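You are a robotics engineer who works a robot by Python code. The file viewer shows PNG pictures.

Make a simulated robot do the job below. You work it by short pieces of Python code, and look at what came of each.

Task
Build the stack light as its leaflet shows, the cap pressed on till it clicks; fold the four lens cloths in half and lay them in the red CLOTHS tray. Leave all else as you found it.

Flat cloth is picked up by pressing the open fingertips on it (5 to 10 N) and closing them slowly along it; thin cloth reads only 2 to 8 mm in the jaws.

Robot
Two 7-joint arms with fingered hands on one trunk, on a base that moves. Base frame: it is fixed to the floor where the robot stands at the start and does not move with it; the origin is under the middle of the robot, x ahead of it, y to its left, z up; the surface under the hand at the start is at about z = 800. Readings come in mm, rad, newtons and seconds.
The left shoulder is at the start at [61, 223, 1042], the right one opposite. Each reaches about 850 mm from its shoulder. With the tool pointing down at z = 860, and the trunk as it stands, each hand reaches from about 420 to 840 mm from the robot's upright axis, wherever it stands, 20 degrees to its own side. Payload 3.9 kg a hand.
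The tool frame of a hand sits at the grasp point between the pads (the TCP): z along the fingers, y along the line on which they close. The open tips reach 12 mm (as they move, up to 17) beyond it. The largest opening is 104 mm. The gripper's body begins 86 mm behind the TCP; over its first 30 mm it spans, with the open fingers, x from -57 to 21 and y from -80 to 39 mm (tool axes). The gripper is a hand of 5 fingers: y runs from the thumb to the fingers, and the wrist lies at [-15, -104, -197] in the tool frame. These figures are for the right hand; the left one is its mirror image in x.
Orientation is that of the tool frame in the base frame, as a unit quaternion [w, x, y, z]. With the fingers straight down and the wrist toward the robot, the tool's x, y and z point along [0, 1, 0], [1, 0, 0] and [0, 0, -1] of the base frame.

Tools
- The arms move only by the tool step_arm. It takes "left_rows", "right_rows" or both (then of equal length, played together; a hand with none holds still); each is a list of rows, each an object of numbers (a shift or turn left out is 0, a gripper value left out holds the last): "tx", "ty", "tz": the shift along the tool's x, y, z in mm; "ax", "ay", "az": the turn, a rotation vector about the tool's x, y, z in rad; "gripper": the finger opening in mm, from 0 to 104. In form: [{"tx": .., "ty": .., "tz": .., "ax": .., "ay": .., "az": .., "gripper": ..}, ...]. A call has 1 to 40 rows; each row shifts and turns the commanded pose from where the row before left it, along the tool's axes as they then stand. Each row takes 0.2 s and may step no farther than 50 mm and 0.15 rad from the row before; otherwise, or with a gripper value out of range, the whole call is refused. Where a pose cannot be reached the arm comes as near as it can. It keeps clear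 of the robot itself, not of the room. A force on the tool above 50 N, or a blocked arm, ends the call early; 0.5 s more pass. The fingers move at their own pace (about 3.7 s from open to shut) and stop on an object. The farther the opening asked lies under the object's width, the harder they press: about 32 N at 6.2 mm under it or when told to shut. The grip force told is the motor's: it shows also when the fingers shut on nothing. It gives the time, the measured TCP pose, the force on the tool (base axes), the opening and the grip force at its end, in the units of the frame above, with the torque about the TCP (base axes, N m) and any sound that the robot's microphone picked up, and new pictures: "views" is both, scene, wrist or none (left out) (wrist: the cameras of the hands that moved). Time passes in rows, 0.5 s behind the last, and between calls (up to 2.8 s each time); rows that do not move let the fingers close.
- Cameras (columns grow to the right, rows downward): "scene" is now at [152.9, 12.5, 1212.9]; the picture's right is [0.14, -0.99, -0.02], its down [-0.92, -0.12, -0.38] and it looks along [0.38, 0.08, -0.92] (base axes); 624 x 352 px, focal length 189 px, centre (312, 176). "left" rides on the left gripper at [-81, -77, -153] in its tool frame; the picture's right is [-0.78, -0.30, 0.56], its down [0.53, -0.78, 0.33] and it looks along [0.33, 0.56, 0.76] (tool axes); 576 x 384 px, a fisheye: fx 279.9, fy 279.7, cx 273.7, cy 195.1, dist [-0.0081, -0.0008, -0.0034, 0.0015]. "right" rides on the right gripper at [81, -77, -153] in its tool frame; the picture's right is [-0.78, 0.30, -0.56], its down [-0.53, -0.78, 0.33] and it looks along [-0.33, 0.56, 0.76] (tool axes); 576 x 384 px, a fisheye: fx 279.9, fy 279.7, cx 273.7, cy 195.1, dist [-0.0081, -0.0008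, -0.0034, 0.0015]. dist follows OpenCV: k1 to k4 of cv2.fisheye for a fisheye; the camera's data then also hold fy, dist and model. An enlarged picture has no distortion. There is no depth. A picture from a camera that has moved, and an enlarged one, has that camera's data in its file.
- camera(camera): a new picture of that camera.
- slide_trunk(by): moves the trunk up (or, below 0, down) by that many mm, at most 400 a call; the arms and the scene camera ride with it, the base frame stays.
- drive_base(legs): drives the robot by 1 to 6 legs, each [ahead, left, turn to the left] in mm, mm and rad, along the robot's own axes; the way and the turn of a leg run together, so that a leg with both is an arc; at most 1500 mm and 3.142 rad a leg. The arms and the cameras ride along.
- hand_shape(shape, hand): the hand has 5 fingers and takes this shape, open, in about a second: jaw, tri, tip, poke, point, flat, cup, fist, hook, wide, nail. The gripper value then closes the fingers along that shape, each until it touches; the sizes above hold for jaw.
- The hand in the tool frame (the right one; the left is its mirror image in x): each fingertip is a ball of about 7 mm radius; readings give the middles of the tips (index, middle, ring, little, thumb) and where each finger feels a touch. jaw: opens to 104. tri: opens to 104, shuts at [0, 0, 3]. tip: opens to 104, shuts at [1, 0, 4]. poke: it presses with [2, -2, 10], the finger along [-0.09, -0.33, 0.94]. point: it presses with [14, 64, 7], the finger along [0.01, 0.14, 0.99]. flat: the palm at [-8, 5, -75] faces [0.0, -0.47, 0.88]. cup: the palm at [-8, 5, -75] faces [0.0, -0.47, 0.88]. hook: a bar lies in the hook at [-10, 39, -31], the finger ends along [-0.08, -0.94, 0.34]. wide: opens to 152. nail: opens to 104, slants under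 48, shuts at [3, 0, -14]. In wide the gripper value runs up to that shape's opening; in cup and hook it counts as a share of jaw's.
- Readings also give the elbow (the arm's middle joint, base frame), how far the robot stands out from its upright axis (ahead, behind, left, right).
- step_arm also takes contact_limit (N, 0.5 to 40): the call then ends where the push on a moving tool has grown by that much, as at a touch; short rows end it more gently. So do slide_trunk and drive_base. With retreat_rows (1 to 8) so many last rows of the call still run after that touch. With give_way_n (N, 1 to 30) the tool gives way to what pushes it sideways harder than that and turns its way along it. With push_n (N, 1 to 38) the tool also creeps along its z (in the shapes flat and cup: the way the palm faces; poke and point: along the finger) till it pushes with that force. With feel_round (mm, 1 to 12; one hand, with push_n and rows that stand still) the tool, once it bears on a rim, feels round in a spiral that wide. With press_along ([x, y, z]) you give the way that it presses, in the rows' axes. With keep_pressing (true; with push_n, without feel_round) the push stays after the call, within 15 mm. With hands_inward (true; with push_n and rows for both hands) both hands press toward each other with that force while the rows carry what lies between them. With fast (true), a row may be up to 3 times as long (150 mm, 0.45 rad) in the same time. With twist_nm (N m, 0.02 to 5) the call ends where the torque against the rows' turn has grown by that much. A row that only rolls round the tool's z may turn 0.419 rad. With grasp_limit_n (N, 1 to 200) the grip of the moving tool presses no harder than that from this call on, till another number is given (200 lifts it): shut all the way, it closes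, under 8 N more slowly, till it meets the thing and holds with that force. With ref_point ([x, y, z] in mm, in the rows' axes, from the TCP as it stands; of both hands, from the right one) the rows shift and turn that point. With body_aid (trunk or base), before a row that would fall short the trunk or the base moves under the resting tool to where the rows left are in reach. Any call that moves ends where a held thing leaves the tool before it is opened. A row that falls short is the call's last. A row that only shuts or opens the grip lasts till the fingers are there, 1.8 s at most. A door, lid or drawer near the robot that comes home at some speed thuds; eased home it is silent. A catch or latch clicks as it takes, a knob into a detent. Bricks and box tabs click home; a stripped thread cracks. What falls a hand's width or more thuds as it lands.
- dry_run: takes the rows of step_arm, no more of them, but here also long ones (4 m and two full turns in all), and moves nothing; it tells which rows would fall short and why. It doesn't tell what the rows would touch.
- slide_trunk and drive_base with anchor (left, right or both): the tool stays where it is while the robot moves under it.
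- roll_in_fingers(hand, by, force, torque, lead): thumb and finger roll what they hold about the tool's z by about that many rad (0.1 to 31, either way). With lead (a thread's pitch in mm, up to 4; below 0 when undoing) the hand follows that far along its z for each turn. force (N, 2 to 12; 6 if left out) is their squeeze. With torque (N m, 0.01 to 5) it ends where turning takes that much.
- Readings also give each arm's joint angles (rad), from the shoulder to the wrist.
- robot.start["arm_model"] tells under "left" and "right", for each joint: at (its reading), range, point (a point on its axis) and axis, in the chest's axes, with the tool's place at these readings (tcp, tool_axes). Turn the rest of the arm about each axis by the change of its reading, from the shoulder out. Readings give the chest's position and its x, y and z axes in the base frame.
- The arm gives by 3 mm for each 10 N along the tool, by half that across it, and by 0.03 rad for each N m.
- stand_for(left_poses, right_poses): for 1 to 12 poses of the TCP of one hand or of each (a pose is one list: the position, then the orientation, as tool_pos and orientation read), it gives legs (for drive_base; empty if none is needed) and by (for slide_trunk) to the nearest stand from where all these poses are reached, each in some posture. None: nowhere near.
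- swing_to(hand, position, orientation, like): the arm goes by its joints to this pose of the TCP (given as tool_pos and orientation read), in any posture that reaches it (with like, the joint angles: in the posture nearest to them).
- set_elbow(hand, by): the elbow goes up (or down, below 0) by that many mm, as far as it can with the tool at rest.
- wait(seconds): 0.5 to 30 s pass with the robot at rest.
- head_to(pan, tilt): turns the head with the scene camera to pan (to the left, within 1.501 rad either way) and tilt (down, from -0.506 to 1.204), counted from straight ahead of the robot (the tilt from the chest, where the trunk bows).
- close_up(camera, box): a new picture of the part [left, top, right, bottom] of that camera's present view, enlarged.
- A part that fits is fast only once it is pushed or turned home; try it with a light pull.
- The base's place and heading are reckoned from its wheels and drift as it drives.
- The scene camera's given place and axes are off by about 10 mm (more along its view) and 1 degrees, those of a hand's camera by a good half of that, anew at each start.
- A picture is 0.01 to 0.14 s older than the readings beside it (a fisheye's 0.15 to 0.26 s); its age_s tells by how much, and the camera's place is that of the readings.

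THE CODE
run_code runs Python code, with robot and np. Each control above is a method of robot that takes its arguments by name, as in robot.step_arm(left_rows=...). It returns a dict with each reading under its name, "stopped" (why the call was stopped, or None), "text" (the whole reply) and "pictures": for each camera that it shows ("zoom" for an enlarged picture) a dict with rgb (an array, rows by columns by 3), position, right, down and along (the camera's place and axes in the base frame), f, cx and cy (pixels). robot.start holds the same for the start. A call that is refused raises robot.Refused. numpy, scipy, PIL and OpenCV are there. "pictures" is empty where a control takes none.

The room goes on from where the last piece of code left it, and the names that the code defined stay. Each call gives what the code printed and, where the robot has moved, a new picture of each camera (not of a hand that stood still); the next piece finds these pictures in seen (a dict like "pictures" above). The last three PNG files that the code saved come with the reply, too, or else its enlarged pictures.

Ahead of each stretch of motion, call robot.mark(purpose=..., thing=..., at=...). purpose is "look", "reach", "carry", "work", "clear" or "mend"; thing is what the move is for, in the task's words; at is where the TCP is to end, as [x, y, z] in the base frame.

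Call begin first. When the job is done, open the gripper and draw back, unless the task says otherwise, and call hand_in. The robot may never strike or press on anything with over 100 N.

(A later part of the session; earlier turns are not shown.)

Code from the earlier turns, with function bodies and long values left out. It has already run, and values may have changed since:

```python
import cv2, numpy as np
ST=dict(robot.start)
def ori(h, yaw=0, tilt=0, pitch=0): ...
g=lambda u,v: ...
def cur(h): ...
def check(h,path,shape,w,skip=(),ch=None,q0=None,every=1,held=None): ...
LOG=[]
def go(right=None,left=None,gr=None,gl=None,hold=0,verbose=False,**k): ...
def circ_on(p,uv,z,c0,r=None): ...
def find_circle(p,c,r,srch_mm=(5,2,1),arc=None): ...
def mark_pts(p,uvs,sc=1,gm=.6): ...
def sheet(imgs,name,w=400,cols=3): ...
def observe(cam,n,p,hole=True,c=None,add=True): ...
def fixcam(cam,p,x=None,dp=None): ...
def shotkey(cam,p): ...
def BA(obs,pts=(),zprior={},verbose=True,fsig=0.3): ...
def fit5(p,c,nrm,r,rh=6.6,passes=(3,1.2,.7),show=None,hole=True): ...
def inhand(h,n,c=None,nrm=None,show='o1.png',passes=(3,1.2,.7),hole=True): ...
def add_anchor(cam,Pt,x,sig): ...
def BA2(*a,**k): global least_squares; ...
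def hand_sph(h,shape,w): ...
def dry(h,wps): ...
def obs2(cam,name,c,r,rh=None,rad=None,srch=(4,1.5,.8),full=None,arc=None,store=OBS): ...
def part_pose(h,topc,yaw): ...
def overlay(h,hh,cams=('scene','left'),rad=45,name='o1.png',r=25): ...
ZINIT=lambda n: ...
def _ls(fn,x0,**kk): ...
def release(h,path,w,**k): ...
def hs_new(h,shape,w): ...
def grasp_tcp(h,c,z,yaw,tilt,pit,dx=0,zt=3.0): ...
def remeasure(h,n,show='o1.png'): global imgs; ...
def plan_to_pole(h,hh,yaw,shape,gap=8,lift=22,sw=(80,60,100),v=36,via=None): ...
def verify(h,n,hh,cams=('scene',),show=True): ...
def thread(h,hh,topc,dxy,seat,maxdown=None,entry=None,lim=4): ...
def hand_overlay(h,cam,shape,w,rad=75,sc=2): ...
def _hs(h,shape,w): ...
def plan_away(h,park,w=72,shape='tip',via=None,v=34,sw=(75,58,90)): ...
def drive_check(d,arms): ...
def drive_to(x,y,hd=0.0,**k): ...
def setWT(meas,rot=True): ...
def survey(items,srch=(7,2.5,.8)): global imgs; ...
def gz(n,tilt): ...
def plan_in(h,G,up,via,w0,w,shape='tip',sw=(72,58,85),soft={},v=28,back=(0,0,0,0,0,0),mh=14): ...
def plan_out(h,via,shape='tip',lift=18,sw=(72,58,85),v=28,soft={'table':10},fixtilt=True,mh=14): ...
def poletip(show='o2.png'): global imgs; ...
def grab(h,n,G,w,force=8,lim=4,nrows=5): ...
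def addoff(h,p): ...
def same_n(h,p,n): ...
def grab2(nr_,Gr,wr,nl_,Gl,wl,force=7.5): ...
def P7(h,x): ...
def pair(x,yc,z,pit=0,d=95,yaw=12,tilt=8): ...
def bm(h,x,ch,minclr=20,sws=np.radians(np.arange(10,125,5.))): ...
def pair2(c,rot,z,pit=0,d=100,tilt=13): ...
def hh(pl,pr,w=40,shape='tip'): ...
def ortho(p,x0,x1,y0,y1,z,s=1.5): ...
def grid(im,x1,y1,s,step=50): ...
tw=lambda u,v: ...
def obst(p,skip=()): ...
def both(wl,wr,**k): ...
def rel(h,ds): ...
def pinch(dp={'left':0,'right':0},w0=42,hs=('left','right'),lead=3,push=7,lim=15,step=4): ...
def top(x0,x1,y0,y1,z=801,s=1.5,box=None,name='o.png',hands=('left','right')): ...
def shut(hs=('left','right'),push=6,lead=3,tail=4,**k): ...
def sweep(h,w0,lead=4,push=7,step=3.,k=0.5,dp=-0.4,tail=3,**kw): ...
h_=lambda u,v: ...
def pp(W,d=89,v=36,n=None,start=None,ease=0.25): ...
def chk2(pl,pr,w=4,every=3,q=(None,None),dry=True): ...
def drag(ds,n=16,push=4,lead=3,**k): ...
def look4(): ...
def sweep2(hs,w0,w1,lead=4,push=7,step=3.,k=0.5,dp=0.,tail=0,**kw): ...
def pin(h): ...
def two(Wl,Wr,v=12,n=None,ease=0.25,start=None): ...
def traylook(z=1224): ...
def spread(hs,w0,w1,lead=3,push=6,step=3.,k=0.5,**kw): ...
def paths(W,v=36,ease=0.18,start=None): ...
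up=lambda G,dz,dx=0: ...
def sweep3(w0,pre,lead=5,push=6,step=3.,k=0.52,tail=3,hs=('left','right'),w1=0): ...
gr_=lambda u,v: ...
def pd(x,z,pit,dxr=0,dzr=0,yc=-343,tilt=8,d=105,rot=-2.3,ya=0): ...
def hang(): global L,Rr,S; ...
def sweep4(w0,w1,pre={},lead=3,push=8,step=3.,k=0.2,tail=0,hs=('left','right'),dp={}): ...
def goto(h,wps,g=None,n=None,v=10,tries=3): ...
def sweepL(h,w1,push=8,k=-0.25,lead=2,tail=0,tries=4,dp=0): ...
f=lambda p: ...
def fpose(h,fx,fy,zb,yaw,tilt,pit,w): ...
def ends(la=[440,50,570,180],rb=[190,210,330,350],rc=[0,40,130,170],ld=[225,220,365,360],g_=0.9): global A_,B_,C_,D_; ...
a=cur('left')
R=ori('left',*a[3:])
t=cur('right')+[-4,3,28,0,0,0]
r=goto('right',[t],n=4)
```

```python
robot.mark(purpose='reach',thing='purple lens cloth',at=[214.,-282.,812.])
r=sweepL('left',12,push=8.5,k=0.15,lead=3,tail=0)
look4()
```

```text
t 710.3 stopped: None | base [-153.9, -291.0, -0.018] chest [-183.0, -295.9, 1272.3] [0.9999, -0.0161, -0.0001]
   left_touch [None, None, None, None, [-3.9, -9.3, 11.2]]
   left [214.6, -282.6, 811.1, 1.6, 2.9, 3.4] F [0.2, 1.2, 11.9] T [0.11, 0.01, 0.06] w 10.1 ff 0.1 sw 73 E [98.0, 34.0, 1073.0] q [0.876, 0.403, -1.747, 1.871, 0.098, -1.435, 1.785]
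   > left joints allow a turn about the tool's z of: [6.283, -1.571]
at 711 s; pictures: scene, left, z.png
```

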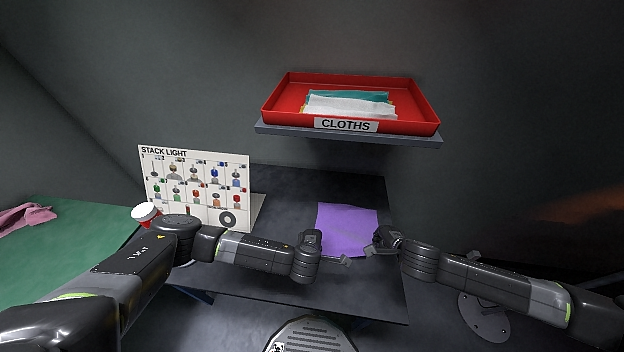

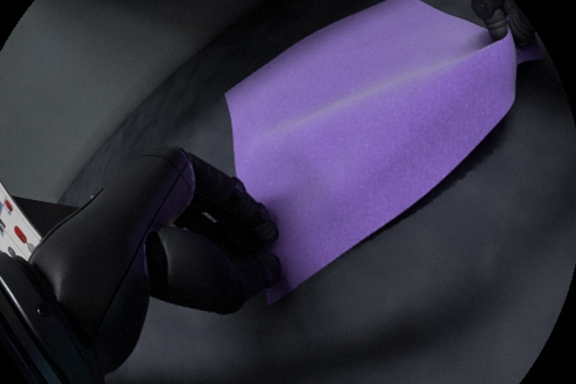

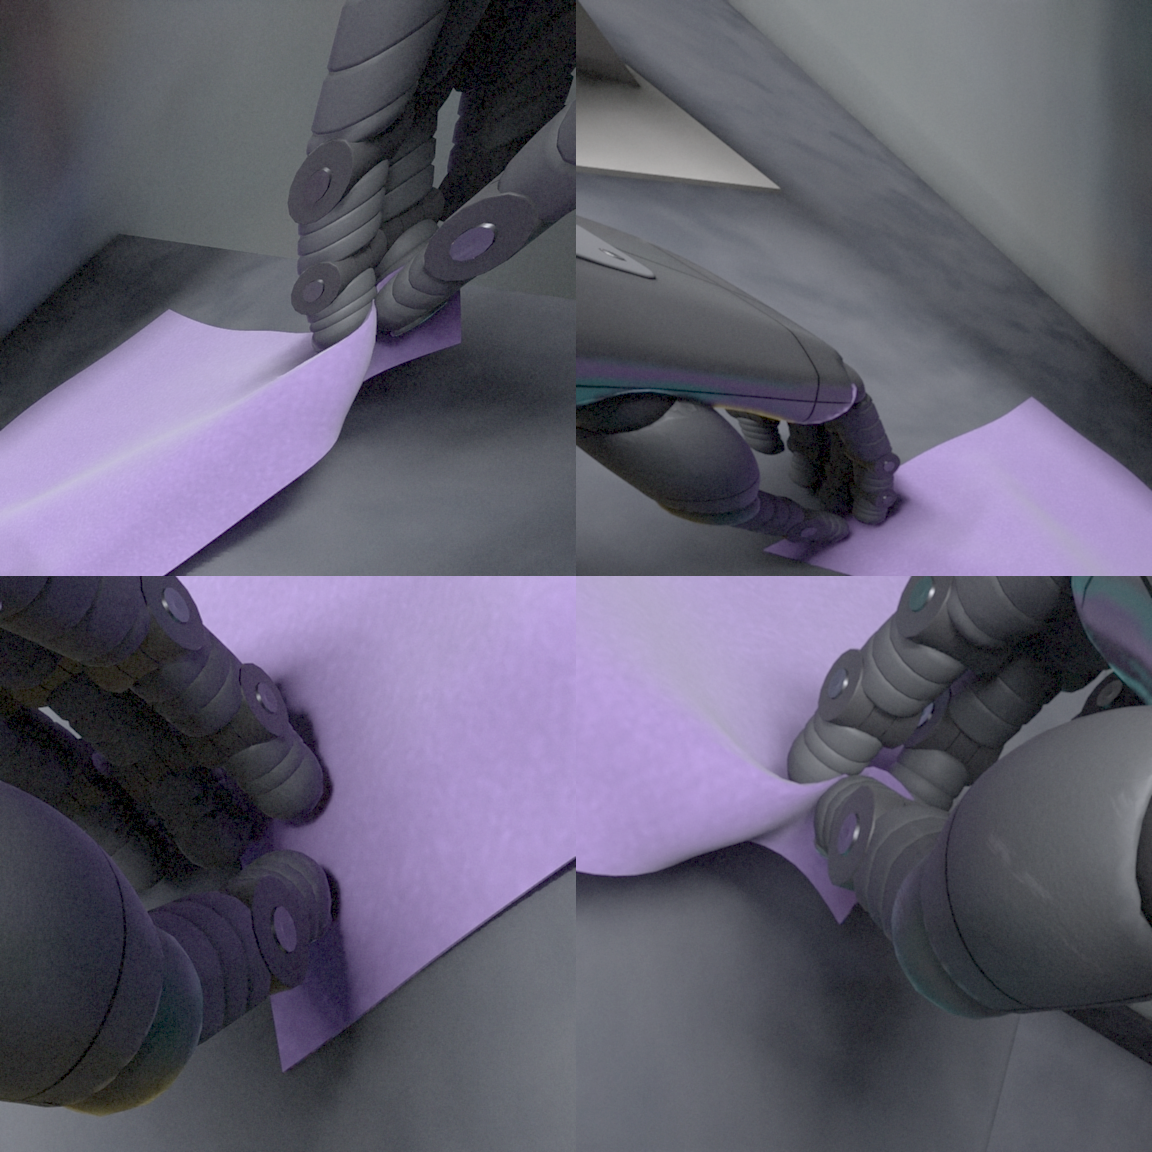

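```python
def p6(h,r):
    sv=dict(ST); ST.update({k:v for k,v in r.items() if k.startswith(h)}); a=cur(h); ST.update(sv); return a
print(len(LOG))
for i,r in enumerate(LOG):
    if r['clock']<330: continue
    h='left'
    if r[h+'_tool_pos'][2]<822 and r[h+'_shape']=='jaw':
        a=p6(h,r); tc=r.get(h+'_touch')
        print(i,round(r['clock']),np.round(a,1).tolist(),'F',r[h+'_wrist_force'],'w',r[h+'_grip_width'],r[h+'_finger_force'],None if tc is None else ''.join('x' if t is not None else '.' for t in tc),'Rz',r['right_tool_pos'][2], 'S' if r['stopped'] else '')
```

```text
189
84 335 [197.0, -340.1, 818.8, -0.5, 15.1, -5.7] F [0.6, -0.5, -1.4] w 39.8 0.1 None Rz 818.8 
85 339 [81.8, -341.8, 817.7, -0.3, 14.9, -5.6] F [2.3, 0.9, 2.2] w 40.5 0.0 .xx.. Rz 818.3 
86 341 [169.8, -328.6, 816.2, -10.0, 6.2, -6.2] F [0.9, -0.3, -0.1] w 40.2 0.0 None Rz 818.1 
87 346 [61.4, -332.6, 815.6, -10.2, 6.2, -6.0] F [2.1, -0.7, 1.5] w 40.2 0.0 None Rz 818.6 
88 349 [105.2, -340.2, 814.5, -8.9, 6.0, -0.3] F [0.7, -0.4, -0.9] w 35.2 0.1 None Rz 813.7 
89 350 [105.5, -341.9, 812.7, -8.9, 5.8, 0.3] F [0.4, 0.1, 0.5] w 23.7 0.0 None Rz 812.5 S
90 355 [202.6, -70.7, 813.6, -6.5, 3.5, 0.3] F [0.6, -0.1, -1.0] w 70.6 0.1 None Rz 815.2 
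91 358 [191.1, -69.4, 812.3, -6.5, 3.1, 1.1] F [2.1, -0.4, 4.8] w 34.3 0.1 None Rz 812.1 S
92 361 [191.9, -69.3, 811.9, -6.7, 3.0, 1.2] F [2.8, -0.7, 3.1] w 23.0 0.6 None Rz 844.1 
93 365 [173.5, -66.8, 811.3, -6.6, 3.1, 1.9] F [3.2, 2.0, 8.2] w 6.9 31.9 x.... Rz 844.2 
94 367 [170.9, -66.8, 818.2, -6.6, 13.8, 0.6] F [0.4, -0.3, -1.1] w 4.1 31.5 None Rz 815.8 
95 371 [170.7, -66.6, 818.1, -6.6, 13.8, 0.5] F [0.8, -0.5, -1.0] w 4.1 32.1 None Rz 811.1 
110 434 [108.9, -329.8, 814.1, -3.5, 3.2, 2.0] F [0.3, -0.2, -0.7] w 41.4 0.1 None Rz 817.4 
111 438 [91.8, -329.2, 811.4, -3.3, 3.5, 2.0] F [0.5, -1.2, -0.2] w 7.6 31.7 None Rz 812.5 S
112 441 [92.1, -329.1, 811.3, -3.3, 3.5, 2.0] F [-0.2, -0.9, 0.3] w 7.6 32.0 None Rz 833.7 
113 442 [92.1, -329.1, 811.3, -3.3, 3.5, 2.0] F [-0.1, -0.9, 0.4] w 7.6 32.1 None Rz 815.0 
114 446 [92.2, -329.1, 811.3, -3.3, 3.5, 2.0] F [0.1, -0.6, 0.5] w 7.6 31.5 None Rz 811.4 
115 452 [92.0, -329.1, 811.4, -3.3, 3.5, 2.0] F [0.6, -0.7, 0.5] w 7.6 31.6 None Rz 811.2 
138 549 [394.3, -336.6, 815.8, -5.0, 3.1, 1.4] F [0.1, -0.1, -0.7] w 56.4 0.0 None Rz 815.9 
139 551 [398.0, -337.8, 812.3, -5.0, 3.1, 1.5] F [1.2, -1.0, 2.8] w 48.3 0.0 None Rz 812.7 S
140 556 [390.6, -338.3, 812.8, -5.1, 3.0, 2.4] F [-1.7, 0.4, 10.2] w 25.5 0.2 None Rz 811.1 
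141 558 [393.2, -337.8, 813.9, -5.0, 2.9, 2.5] F [1.6, -0.1, 1.2] w 31.7 0.1 None Rz 812.0 S
142 562 [399.4, -338.7, 813.1, -5.1, 3.1, 2.5] F [1.3, -0.9, 7.4] w 32.2 0.1 None Rz 811.1 
143 564 [383.6, -336.1, 820.5, -5.0, 3.0, 2.6] F [0.0, -0.6, -0.8] w 44.6 0.0 None Rz 811.5 
144 564 [379.5, -344.9, 815.5, -5.0, 3.0, 2.1] F [0.3, -0.5, -0.9] w 48.5 0.0 None Rz 811.4 
145 567 [384.3, -345.9, 812.9, -5.0, 3.0, 2.2] F [3.3, -0.7, 4.4] w 39.6 0.1 None Rz 812.0 S
146 569 [388.6, -347.6, 811.0, -5.1, 2.9, 2.8] F [1.0, -1.5, 4.5] w 12.2 12.7 None Rz 812.9 
150 576 [377.7, -350.5, 815.4, -4.7, 2.9, 1.4] F [0.0, -0.4, -0.7] w 40.0 0.1 None Rz 813.2 
151 579 [377.9, -350.7, 812.0, -5.1, 2.9, 2.2] F [0.9, -0.9, 2.9] w 20.2 0.1 None Rz 813.2 S
152 581 [390.3, -350.2, 815.0, -5.0, 2.9, 2.2] F [0.2, -0.1, -0.9] w 50.8 0.0 None Rz 813.2 
153 584 [394.1, -351.8, 812.5, -5.1, 3.1, 2.5] F [1.7, -0.7, 4.1] w 30.6 0.1 None Rz 813.2 S
154 587 [385.5, -350.8, 813.9, -5.2, 2.9, 1.2] F [0.5, -0.3, -0.8] w 79.8 0.0 None Rz 813.2 
155 590 [371.8, -349.6, 810.4, -5.0, 3.0, 1.9] F [1.5, -0.9, 3.5] w 34.5 0.0 None Rz 813.3 
156 592 [371.3, -349.3, 813.1, -5.0, 3.0, 1.8] F [0.2, -1.4, -0.3] w 59.1 0.1 None Rz 813.4 S
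158 595 [331.6, -358.9, 815.9, 10.1, 3.1, 2.2] F [0.4, -0.4, -0.9] w 44.2 0.1 None Rz 831.6 
159 598 [324.0, -361.2, 809.7, 10.2, 3.1, 3.2] F [0.8, 0.7, 4.5] w 16.6 6.3 None Rz 831.8 
160 603 [322.0, -361.8, 811.6, 10.2, 3.3, 3.4] F [1.3, 0.5, 7.1] w 1.4 31.6 None Rz 831.9 
185 699 [220.4, -281.3, 818.8, 1.6, 2.9, 1.9] F [-0.4, 0.1, -1.2] w 42.8 0.0 None Rz 832.2 
186 702 [216.0, -282.4, 812.8, 1.6, 2.6, 3.2] F [2.5, 0.0, 2.9] w 22.3 0.1 None Rz 832.1 S
187 708 [216.7, -282.3, 813.5, 1.6, 2.8, 3.0] F [1.7, 0.3, 4.8] w 23.9 0.1 None Rz 860.3 
188 710 [214.6, -282.6, 811.1, 1.6, 2.9, 3.4] F [0.2, 1.2, 11.9] w 10.1 0.1 ....x Rz 860.5
at 711 s; pictures: none, as the robot has not moved
```

```python
tl=np.array([214,-291,818.5,2.5,3,3.3])
a=cur('left')
pl=np.array([a,a+[0,0,5,0,0,0],a+[0,-1,9,0,0,0]]+[a+(tl-a)*u+[0,0,(1-u)*9,0,0,0] for u in(0.3,0.55,0.8,1,1,1,1)])
pr=np.array([cur('right')]*len(pl))
print(hh(pl,pr,54,'jaw'))
robot.mark(purpose='mend',thing='purple lens cloth',at=[float(v) for v in tl[:3]])
r=go(left=pl,gl=[None,54]+[54]*7)
if r['stopped']: r=goto('left',[tl],g=54,n=6)
look4(); ps=top(160,300,-350,-230,z=801.5,s=3.5)
a=cur('left');R=ori('left',*a[3:]); print([np.round(a[:3]+R@np.array(t),1) for t in ST['left_fingertips']])
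```

```text
[19. 15. 12. 11.  9.  8.  7.  7.  7.  7.]
t 712.8 stopped: None | base [-153.9, -291.0, -0.018] chest [-182.2, -296.5, 1272.3] [0.9999, -0.0162, -0.0008]
   left_mean force [-1.26, -0.11, 1.04]
   right_mean force [-1.01, -0.77, -0.08]
   left [212.9, -290.8, 813.7, 2.1, 2.8, 2.5] F [-1.3, 0.0, 1.1] T [-0.01, 0.04, 0.01] w 53.8 ff 0.1 sw 72 E [99.0, 27.0, 1070.0] q [0.873, 0.38, -1.73, 1.866, 0.119, -1.457, 1.778]
   > left joints allow a turn about the tool's z of: [1.745, -1.571]
[array([ 246.8, -296.4,  811.5]), array([ 246.9, -278.6,  810.6]), array([ 245.6, -261.6,  814. ]), array([ 247.7, -245.7,  825.5]), array([ 178. , -291.4,  809.2])]
at 715 s; pictures: scene, left, z.png, o.png
```

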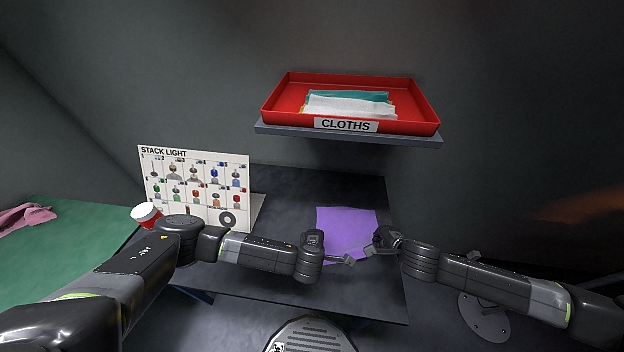

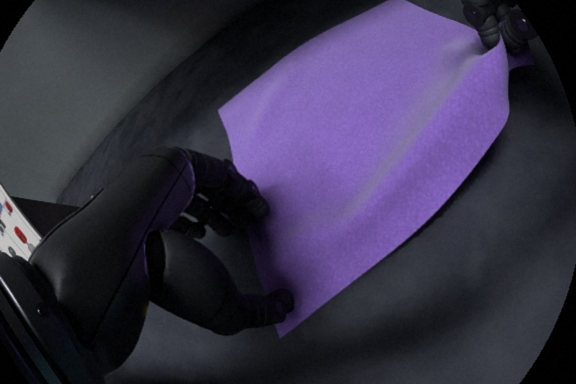

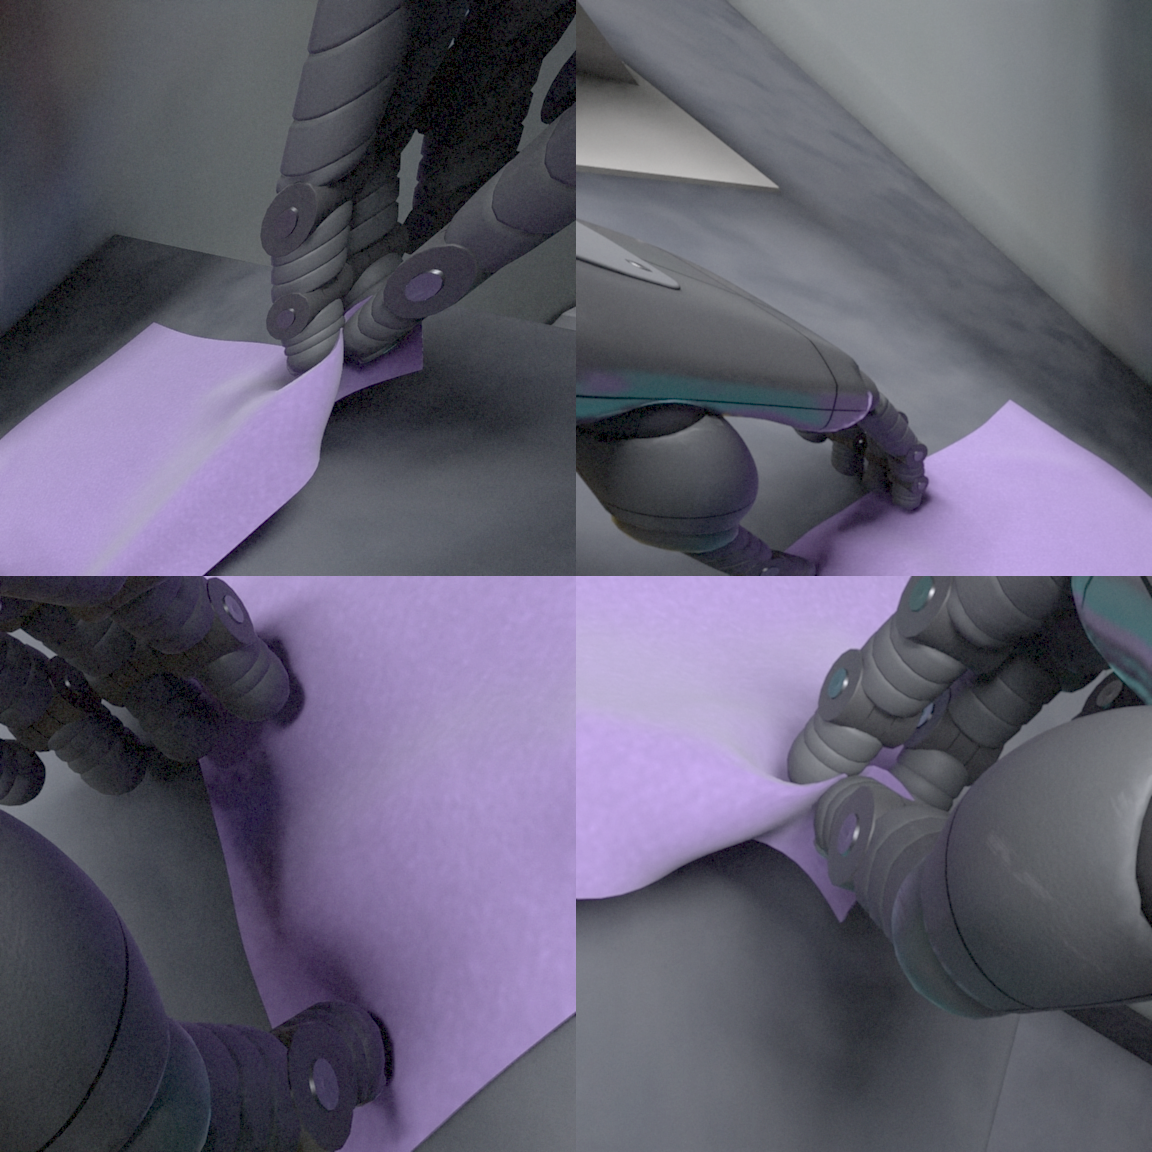

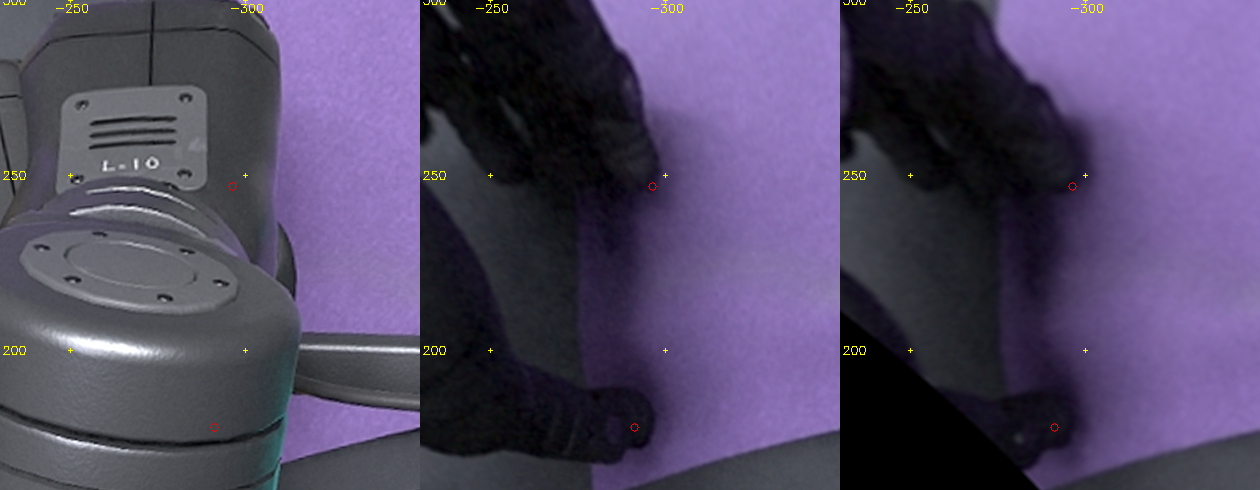

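```python
robot.mark(purpose='reach',thing='purple lens cloth',at=[203.,-291.,812.])
ws=[51,48,45,42,39]
pl=rel('left',[[-(54-w)*0.5,-0.3*(54-w)/15,0.3,0,0,0.5] for w in ws])
r=go(left=pl,gl=ws)
look4()
a=cur('left');R=ori('left',*a[3:]); print([np.round(a[:3]+R@np.array(t),1) for t in ST['left_fingertips']])
```

```text
t 715.9 stopped: None | base [-153.9, -291.1, -0.018] chest [-181.9, -296.5, 1272.3] [0.9999, -0.0162, -0.001]
   left [206.6, -291.5, 813.8, 2.6, 2.8, 3.2] F [0.6, -0.2, 0.5] T [0.05, -0.01, 0.03] w 39.6 ff 0.0 sw 71 E [97.0, 25.0, 1067.0] q [0.859, 0.377, -1.735, 1.88, 0.094, -1.485, 1.792]
   > left joints allow a turn about the tool's z of: [6.283, -1.571]
[array([ 233.9, -296. ,  811.9]), array([ 232.8, -279.2,  812. ]), array([ 231.8, -262.5,  814. ]), array([ 232.6, -247.1,  825.6]), array([ 180.4, -293.3,  808.7])]
at 716 s; pictures: scene, left, z.png
```

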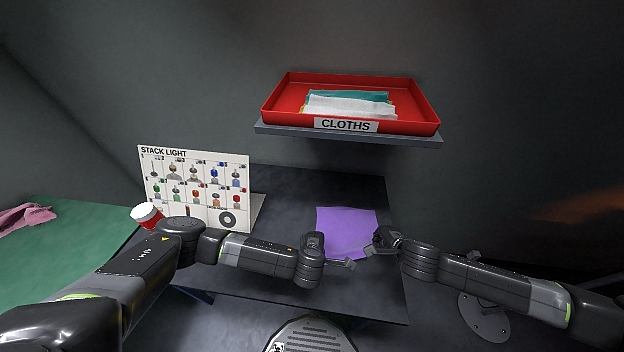

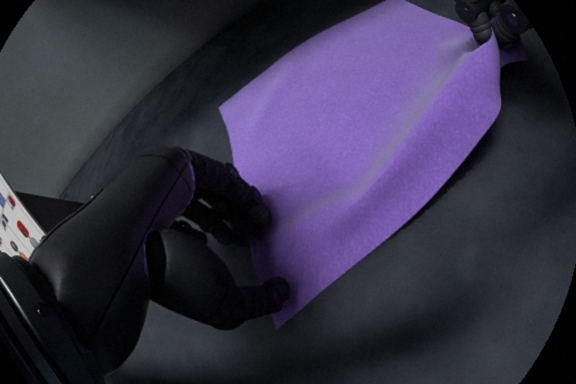

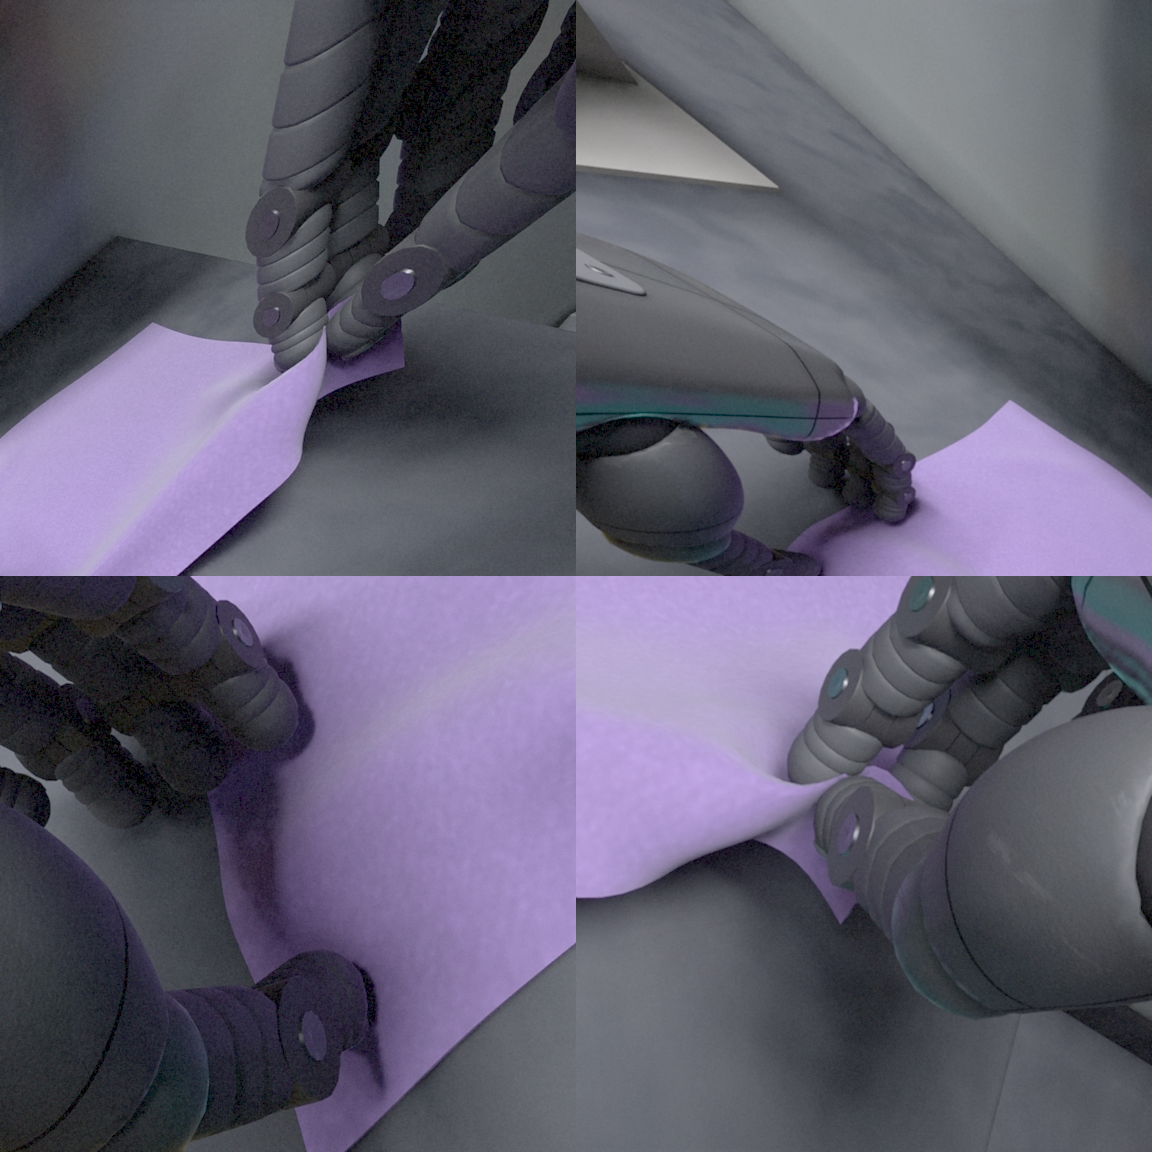

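```python
robot.mark(purpose='reach',thing='purple lens cloth',at=[204.,-291.,812.])
r=sweep4(39,24,pre={'left':[0,0,-1,0,0,-1.0]},lead=3,push=6,k=0.15,hs=('left',))
look4()
a=cur('left');R=ori('left',*a[3:]); print([np.round(a[:3]+R@np.array(t),1) for t in ST['left_fingertips']])
```

```text
t 720.0 stopped: None | base [-153.9, -291.0, -0.018] chest [-181.7, -296.4, 1272.4] [0.9999, -0.0162, -0.0011]
   left [207.9, -292.2, 812.4, 2.7, 2.9, 2.8] F [5.2, 0.3, 8.3] T [0.07, 0.05, 0.03] w 24.6 ff 0.1 sw 71 E [96.0, 25.0, 1066.0] q [0.855, 0.375, -1.726, 1.871, 0.103, -1.477, 1.787]
   > left joints allow a turn about the tool's z of: [6.283, -1.571]
[array([ 227.9, -297.2,  810.4]), array([ 226.4, -280.4,  808.8]), array([ 226.8, -263.5,  811.9]), array([ 225.6, -247.9,  823.5]), array([ 192.1, -292.9,  809.6])]
at 721 s; pictures: scene, left, z.png
```

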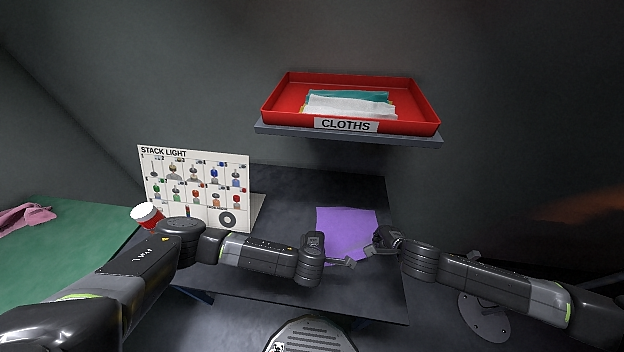

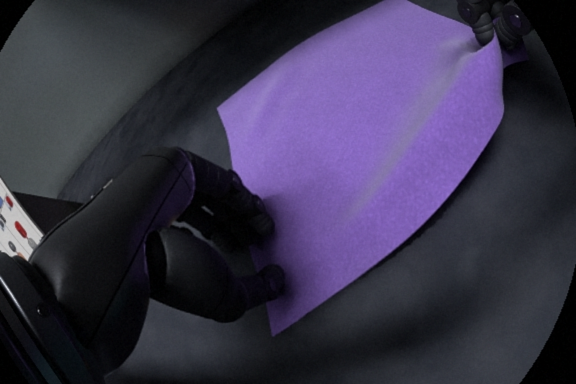

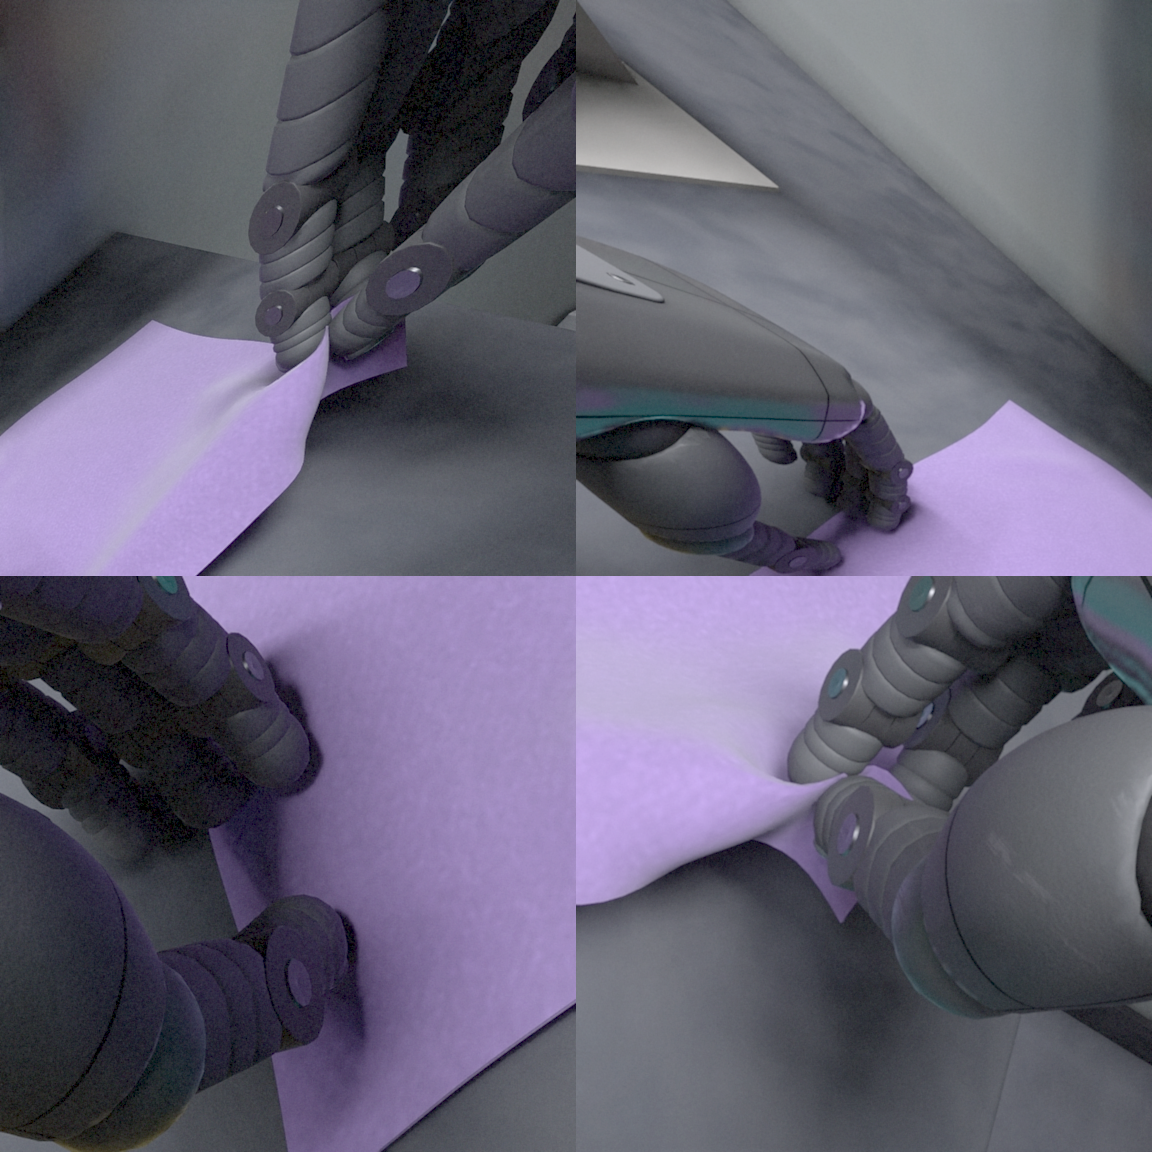

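```python
for h in('left','right'):
  print(h)
  for i,r in enumerate(LOG):
    if r['clock']<345: continue
    if r[h+'_tool_pos'][2]<816.5 and r[h+'_shape']=='jaw' and (r[h+'_finger_force']<25 or LOG[i-1][h+'_finger_force']<25):
        a=p6(h,r); R=ori(h,*a[3:]); tz=[(a[:3]+R@np.array(t))[2] for t in r[h+'_fingertips']]
        print(i,np.round(a[[0,1,3,4,5]],1).tolist(),'F',r[h+'_wrist_force'],'T',r[h+'_torque'],'w',r[h+'_grip_width'],r[h+'_finger_force'],'z i,m,t',np.round([tz[0],tz[1],tz[4]],1),'S' if r['stopped'] else '')
```

```text
left
87 [61.4, -332.6, -10.2, 6.2, -6.0] F [2.1, -0.7, 1.5] T [-0.04, -0.02, -0.05] w 40.2 0.0 z i,m,t [809.5 809.  815.8] 
88 [105.2, -340.2, -8.9, 6.0, -0.3] F [0.7, -0.4, -0.9] T [0.01, 0.03, 0.0] w 35.2 0.1 z i,m,t [810.7 809.4 811.8] 
89 [105.5, -341.9, -8.9, 5.8, 0.3] F [0.4, 0.1, 0.5] T [-0.04, 0.04, -0.02] w 23.7 0.0 z i,m,t [809.  809.5 809.7] S
90 [202.6, -70.7, -6.5, 3.5, 0.3] F [0.6, -0.1, -1.0] T [-0.03, 0.01, -0.01] w 70.6 0.1 z i,m,t [810.3 808.6 810.2] 
91 [191.1, -69.4, -6.5, 3.1, 1.1] F [2.1, -0.4, 4.8] T [0.02, 0.07, -0.01] w 34.3 0.1 z i,m,t [809.3 807.9 809. ] S
92 [191.9, -69.3, -6.7, 3.0, 1.2] F [2.8, -0.7, 3.1] T [0.02, -0.1, -0.02] w 23.0 0.6 z i,m,t [809.4 808.4 809.7] 
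93 [173.5, -66.8, -6.6, 3.1, 1.9] F [3.2, 2.0, 8.2] T [-0.12, -0.17, 0.04] w 6.9 31.9 z i,m,t [808.2 808.5 813.9] 
110 [108.9, -329.8, -3.5, 3.2, 2.0] F [0.3, -0.2, -0.7] T [0.0, -0.02, 0.02] w 41.4 0.1 z i,m,t [811.  811.1 810.5] 
111 [91.8, -329.2, -3.3, 3.5, 2.0] F [0.5, -1.2, -0.2] T [0.02, 0.01, 0.03] w 7.6 31.7 z i,m,t [808.5 810.1 813.9] S
138 [394.3, -336.6, -5.0, 3.1, 1.4] F [0.1, -0.1, -0.7] T [-0.01, -0.03, 0.01] w 56.4 0.0 z i,m,t [813.3 812.5 812.1] 
139 [398.0, -337.8, -5.0, 3.1, 1.5] F [1.2, -1.0, 2.8] T [0.12, -0.01, 0.09] w 48.3 0.0 z i,m,t [809.4 808.3 808.9] S
140 [390.6, -338.3, -5.1, 3.0, 2.4] F [-1.7, 0.4, 10.2] T [0.05, 0.24, 0.0] w 25.5 0.2 z i,m,t [809.3 809.8 809.6] 
141 [393.2, -337.8, -5.0, 2.9, 2.5] F [1.6, -0.1, 1.2] T [0.01, 0.02, 0.0] w 31.7 0.1 z i,m,t [811.  810.1 810.2] S
142 [399.4, -338.7, -5.1, 3.1, 2.5] F [1.3, -0.9, 7.4] T [0.01, 0.1, 0.04] w 32.2 0.1 z i,m,t [810.2 809.2 809.3] 
144 [379.5, -344.9, -5.0, 3.0, 2.1] F [0.3, -0.5, -0.9] T [0.05, -0.01, 0.04] w 48.5 0.0 z i,m,t [813.1 811.7 810.7] 
145 [384.3, -345.9, -5.0, 3.0, 2.2] F [3.3, -0.7, 4.4] T [0.03, 0.01, 0.02] w 39.6 0.1 z i,m,t [810.3 809.4 809.5] S
146 [388.6, -347.6, -5.1, 2.9, 2.8] F [1.0, -1.5, 4.5] T [0.08, -0.09, 0.02] w 12.2 12.7 z i,m,t [810.  808.6 815.8] 
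150 [377.7, -350.5, -4.7, 2.9, 1.4] F [0.0, -0.4, -0.7] T [0.03, -0.05, 0.03] w 40.0 0.1 z i,m,t [812.7 812.  811.1] 
151 [377.9, -350.7, -5.1, 2.9, 2.2] F [0.9, -0.9, 2.9] T [0.08, -0.01, 0.06] w 20.2 0.1 z i,m,t [808.5 807.2 810. ] S
152 [390.3, -350.2, -5.0, 2.9, 2.2] F [0.2, -0.1, -0.9] T [-0.02, -0.04, 0.01] w 50.8 0.0 z i,m,t [812.5 811.8 810.3] 
153 [394.1, -351.8, -5.1, 3.1, 2.5] F [1.7, -0.7, 4.1] T [0.02, -0.02, 0.03] w 30.6 0.1 z i,m,t [809.3 808.7 810.7] S
154 [385.5, -350.8, -5.2, 2.9, 1.2] F [0.5, -0.3, -0.8] T [0.02, 0.02, 0.02] w 79.8 0.0 z i,m,t [811.6 809.9 809.5] 
155 [371.8, -349.6, -5.0, 3.0, 1.9] F [1.5, -0.9, 3.5] T [0.11, -0.17, 0.04] w 34.5 0.0 z i,m,t [807.6 808.7 811.3] 
156 [371.3, -349.3, -5.0, 3.0, 1.8] F [0.2, -1.4, -0.3] T [0.08, 0.0, 0.08] w 59.1 0.1 z i,m,t [811.3 809.  809.3] S
158 [331.6, -358.9, 10.1, 3.1, 2.2] F [0.4, -0.4, -0.9] T [0.05, -0.02, 0.03] w 44.2 0.1 z i,m,t [813.2 811.9 811.5] 
159 [324.0, -361.2, 10.2, 3.1, 3.2] F [0.8, 0.7, 4.5] T [0.01, -0.12, 0.05] w 16.6 6.3 z i,m,t [807.3 808.6 813.7] 
160 [322.0, -361.8, 10.2, 3.3, 3.4] F [1.3, 0.5, 7.1] T [0.01, -0.19, 0.05] w 1.4 31.6 z i,m,t [808.5 809.9 811.4] 
186 [216.0, -282.4, 1.6, 2.6, 3.2] F [2.5, 0.0, 2.9] T [0.04, -0.02, 0.03] w 22.3 0.1 z i,m,t [810.  809.5 809.5] S
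187 [216.7, -282.3, 1.6, 2.8, 3.0] F [1.7, 0.3, 4.8] T [0.04, -0.02, 0.02] w 23.9 0.1 z i,m,t [810.6 809.5 809.3] 
188 [214.6, -282.6, 1.6, 2.9, 3.4] F [0.2, 1.2, 11.9] T [0.11, 0.01, 0.06] w 10.1 0.1 z i,m,t [808.3 808.  809.6] 
189 [212.9, -290.8, 2.1, 2.8, 2.5] F [-1.3, 0.0, 1.1] T [-0.01, 0.04, 0.01] w 53.8 0.1 z i,m,t [811.5 810.6 809.2] 
190 [206.6, -291.5, 2.6, 2.8, 3.2] F [0.6, -0.2, 0.5] T [0.05, -0.01, 0.03] w 39.6 0.0 z i,m,t [811.9 812.  808.7] 
191 [207.9, -292.2, 2.7, 2.9, 2.8] F [5.2, 0.3, 8.3] T [0.07, 0.05, 0.03] w 24.6 0.1 z i,m,t [810.4 808.8 809.6] 
right
88 [97.9, -519.5, 8.5, 6.6, -0.2] F [-1.0, -0.1, 0.8] T [0.12, -0.11, 0.04] w 36.6 0.0 z i,m,t [810.6 808.2 810.8] 
89 [98.6, -519.9, 8.6, 6.2, 0.4] F [-0.7, -0.5, 1.5] T [0.08, -0.05, 0.02] w 23.5 0.0 z i,m,t [809.4 809.1 809.2] S
90 [194.1, -267.6, 1.4, 3.0, 0.4] F [-0.2, -0.3, -0.2] T [0.07, -0.05, 0.02] w 72.0 0.1 z i,m,t [811.1 811.3 811.1] 
91 [180.0, -266.9, 1.5, 3.0, 0.8] F [-0.8, -0.2, 4.8] T [0.08, -0.1, 0.01] w 33.1 0.1 z i,m,t [808.4 807.6 808.8] S
94 [158.7, -249.0, -0.2, 1.7, 0.7] F [-0.6, -0.7, -0.3] T [0.12, -0.09, 0.05] w 35.0 0.1 z i,m,t [813.  812.2 812.1] 
95 [145.8, -247.9, -0.3, 1.9, 1.2] F [1.2, -1.6, 7.3] T [0.1, -0.18, 0.0] w 3.2 32.0 z i,m,t [807.2 809.1 811.9] 
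111 [80.1, -525.7, 4.0, 3.2, 2.7] F [1.3, -1.1, 4.5] T [0.08, -0.13, 0.04] w 0.0 0.0 z i,m,t [810.  808.5 808.9] S
113 [100.4, -527.7, 4.0, 3.2, 1.6] F [-0.6, -0.6, -0.5] T [0.12, -0.13, 0.03] w 56.4 0.0 z i,m,t [811.6 811.1 811.2] 
114 [102.0, -526.6, 4.0, 3.1, 2.3] F [3.7, -0.9, 10.3] T [0.04, -0.26, 0.02] w 25.5 1.2 z i,m,t [808.9 809.3 809.9] 
115 [95.8, -528.1, 4.0, 3.1, 1.8] F [-0.7, -1.6, 6.8] T [0.06, -0.21, -0.01] w 3.0 32.3 z i,m,t [807.7 808.8 811.8] 
138 [383.4, -551.4, -1.8, 3.0, 1.7] F [-0.9, -0.6, -0.6] T [0.13, -0.17, 0.04] w 55.4 0.0 z i,m,t [813.7 812.6 811.8] 
139 [385.2, -550.0, -1.7, 3.1, 1.4] F [1.6, -0.3, 4.1] T [0.07, 0.0, 0.0] w 52.0 0.0 z i,m,t [809.7 809.2 808.7] S
140 [383.2, -549.6, -1.8, 3.1, 2.2] F [3.0, -1.6, 10.1] T [0.04, -0.24, 0.04] w 23.2 0.5 z i,m,t [809.4 808.5 809.9] 
141 [385.0, -549.8, -1.7, 3.2, 2.0] F [0.5, -0.7, 2.3] T [0.11, -0.09, 0.02] w 22.3 0.3 z i,m,t [810.3 807.8 809.6] S
142 [385.6, -546.5, -1.5, 3.2, 2.6] F [-0.8, 1.7, 9.7] T [-0.04, -0.31, 0.04] w 7.6 32.3 z i,m,t [809.  807.6 813.9] 
180 [368.7, -272.6, -6.2, 2.7, 3.0] F [1.5, -0.9, 8.6] T [0.01, -0.17, 0.06] w 23.5 3.0 z i,m,t [808.6 808.6 808.8] 
181 [382.4, -269.2, -5.7, 3.1, 1.1] F [-1.3, -1.0, 3.9] T [0.09, 0.03, 0.04] w 57.5 0.2 z i,m,t [809.1 808.3 809. ] 
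182 [384.4, -268.7, -6.1, 3.1, 1.9] F [5.1, -1.1, 11.5] T [0.11, 0.03, 0.01] w 35.2 0.0 z i,m,t [809.2 807.7 808.5] 
183 [381.5, -269.8, -6.0, 3.0, 2.4] F [0.3, -2.1, 7.3] T [0.04, -0.16, 0.02] w 4.8 32.3 z i,m,t [807.7 808.1 811.7]
at 721 s; pictures: none, as the robot has not moved
```

```python
D={}
for h in('left','right'):
    rows=[]
    for r in LOG:
        if r[h+'_shape']=='jaw' and r[h+'_finger_force']<0.3 and abs(r[h+'_wrist_force'][2])<1.3 and 10<r[h+'_grip_width']<85:
            t=np.array(r[h+'_fingertips']); rows.append([r[h+'_grip_width'],t[0,2],t[1,2],t[4,2],t[0,1],t[4,1]])
    rows=np.array(rows); D[h]=rows; print(h,len(rows))
    for lo in range(10,85,8):
        m=(rows[:,0]>=lo)&(rows[:,0]<lo+8)
        if m.any(): print(lo,m.sum(),rows[m].mean(0).round(1),rows[m].std(0).round(1)[1:4])
ps=top(140,300,-350,-230,z=801.5,s=3.)
```

```text
left 52
10 2 [ 16.1   4.4   4.2   3.   15.7 -17.3] [0. 0. 0.]
18 8 [ 21.6   3.9   3.9   3.5  18.3 -19.4] [0.3 0.7 0.3]
26 6 [ 30.2   4.1   4.3   2.9  22.9 -23.4] [0.2 0.2 0.3]
34 7 [ 38.7   3.9   3.6   3.3  26.8 -27.5] [0.3 0.4 0.4]
42 15 [ 44.3   4.1   4.    3.1  30.1 -30.6] [0.1 0.2 0.4]
50 5 [ 53.7   3.7   3.9   2.9  33.7 -35. ] [0.3 0.3 0.2]
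58 2 [ 59.4   3.8   4.6   2.5  34.8 -40.8] [0.5 0.  0. ]
66 1 [ 70.6   3.9   4.6   3.2  42.1 -43.2] [0. 0. 0.]
74 6 [ 77.5   3.6   3.9   3.2  45.3 -46.7] [0.3 0.3 0.2]
right 38
18 3 [ 23.1   4.2   4.    2.6  19.3 -20.1] [0.4 0.  0.2]
26 6 [ 27.7   3.8   3.9   2.7  21.  -22. ] [0.3 0.2 0.5]
34 5 [ 37.9   3.6   3.9   2.7  25.2 -26.4] [0.4 0.2 0.4]
42 10 [ 45.9   4.2   3.8   3.2  30.4 -31.5] [0.3 0.3 0.4]
50 6 [ 55.    4.2   3.8   3.1  35.3 -35.8] [0.4 0.3 0.1]
66 1 [ 72.    4.7   3.7   3.8  42.1 -43.2] [0. 0. 0.]
74 6 [ 75.    3.8   3.9   3.2  45.4 -45.6] [0.  0.  0.1]
82 1 [ 82.3   3.6   3.9   3.4  47.8 -49. ] [0. 0. 0.]
at 724 s; pictures: o.png
```

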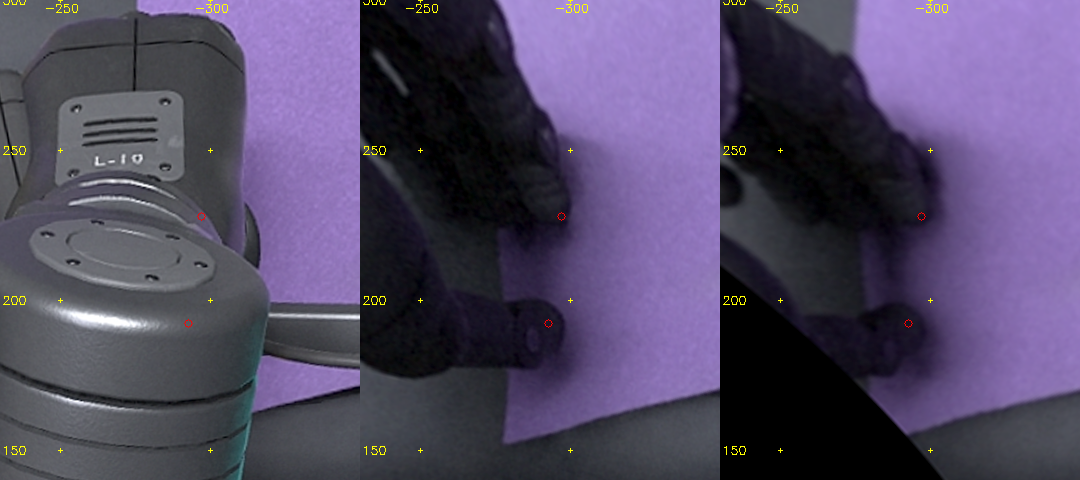

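```python
tl=np.array([187,-292.5,819,3.5,3,3.8])
a=cur('left'); off=np.array([3.3,0,2.6,0,0,0.6])   # measured minus commanded
pl=np.array([a,a+[1.5,0,6,0,0,0.3],a+off+[0,0,9,0,0,0]]+[a+off+(tl-a)*u+[0,0,(1-u)*9,0,0,0] for u in(0.25,0.5,0.75,0.92,1,1)])
pr=np.array([cur('right')]*len(pl))
print(hh(pl,pr,54,'jaw')); q=check('left',pl,'jaw',54,every=4)
robot.mark(purpose='mend',thing='purple lens cloth',at=[float(v) for v in tl[:3]])
r=go(left=pl,gl=[None,None]+[54]*6)
if r['stopped']: r=goto('left',[tl],g=54,n=6)
look4(); ps=top(130,290,-350,-230,z=801.5,s=3.)
a=cur('left');R=ori('left',*a[3:]); print([np.round(a[:3]+R@np.array(t),1) for t in ST['left_fingertips']])
```

```text
[11.  6.  2.  4.  7. 10. 12. 13. 13.]
0 [208, -292, 812, 3, 3, 3] table:0 leaf:203 | sw 71 arm base:142 base:91 base:127 | j6 0.54
4 [201, -292, 823, 3, 3, 4] table:10 leaf:206 | sw 70 arm base:143 base:91 base:127 | j6 0.49
8 [190, -292, 822, 4, 3, 4] table:8 leaf:209 | sw 69 arm base:147 base:93 base:128 | j6 0.46
t 725.5 stopped: None | base [-153.9, -291.1, -0.018] chest [-182.0, -296.5, 1272.3] [0.9999, -0.0162, -0.0009]
   left [186.9, -292.1, 817.1, 3.4, 3.0, 4.0] F [0.0, -0.3, -0.6] T [0.03, -0.05, 0.02] w 52.2 ff 0.2 sw 68 E [88.0, 26.0, 1057.9] q [0.82, 0.377, -1.74, 1.932, 0.04, -1.548, 1.815]
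   > left joints allow a turn about the tool's z of: [6.283, -1.396]
[array([ 220.3, -297. ,  816.3]), array([ 220.1, -279.7,  814.4]), array([ 220.5, -262.5,  816.8]), array([ 219.3, -246.3,  828.6]), array([ 152.6, -294.3,  811.7])]
at 727 s; pictures: scene, left, z.png, o.png
```

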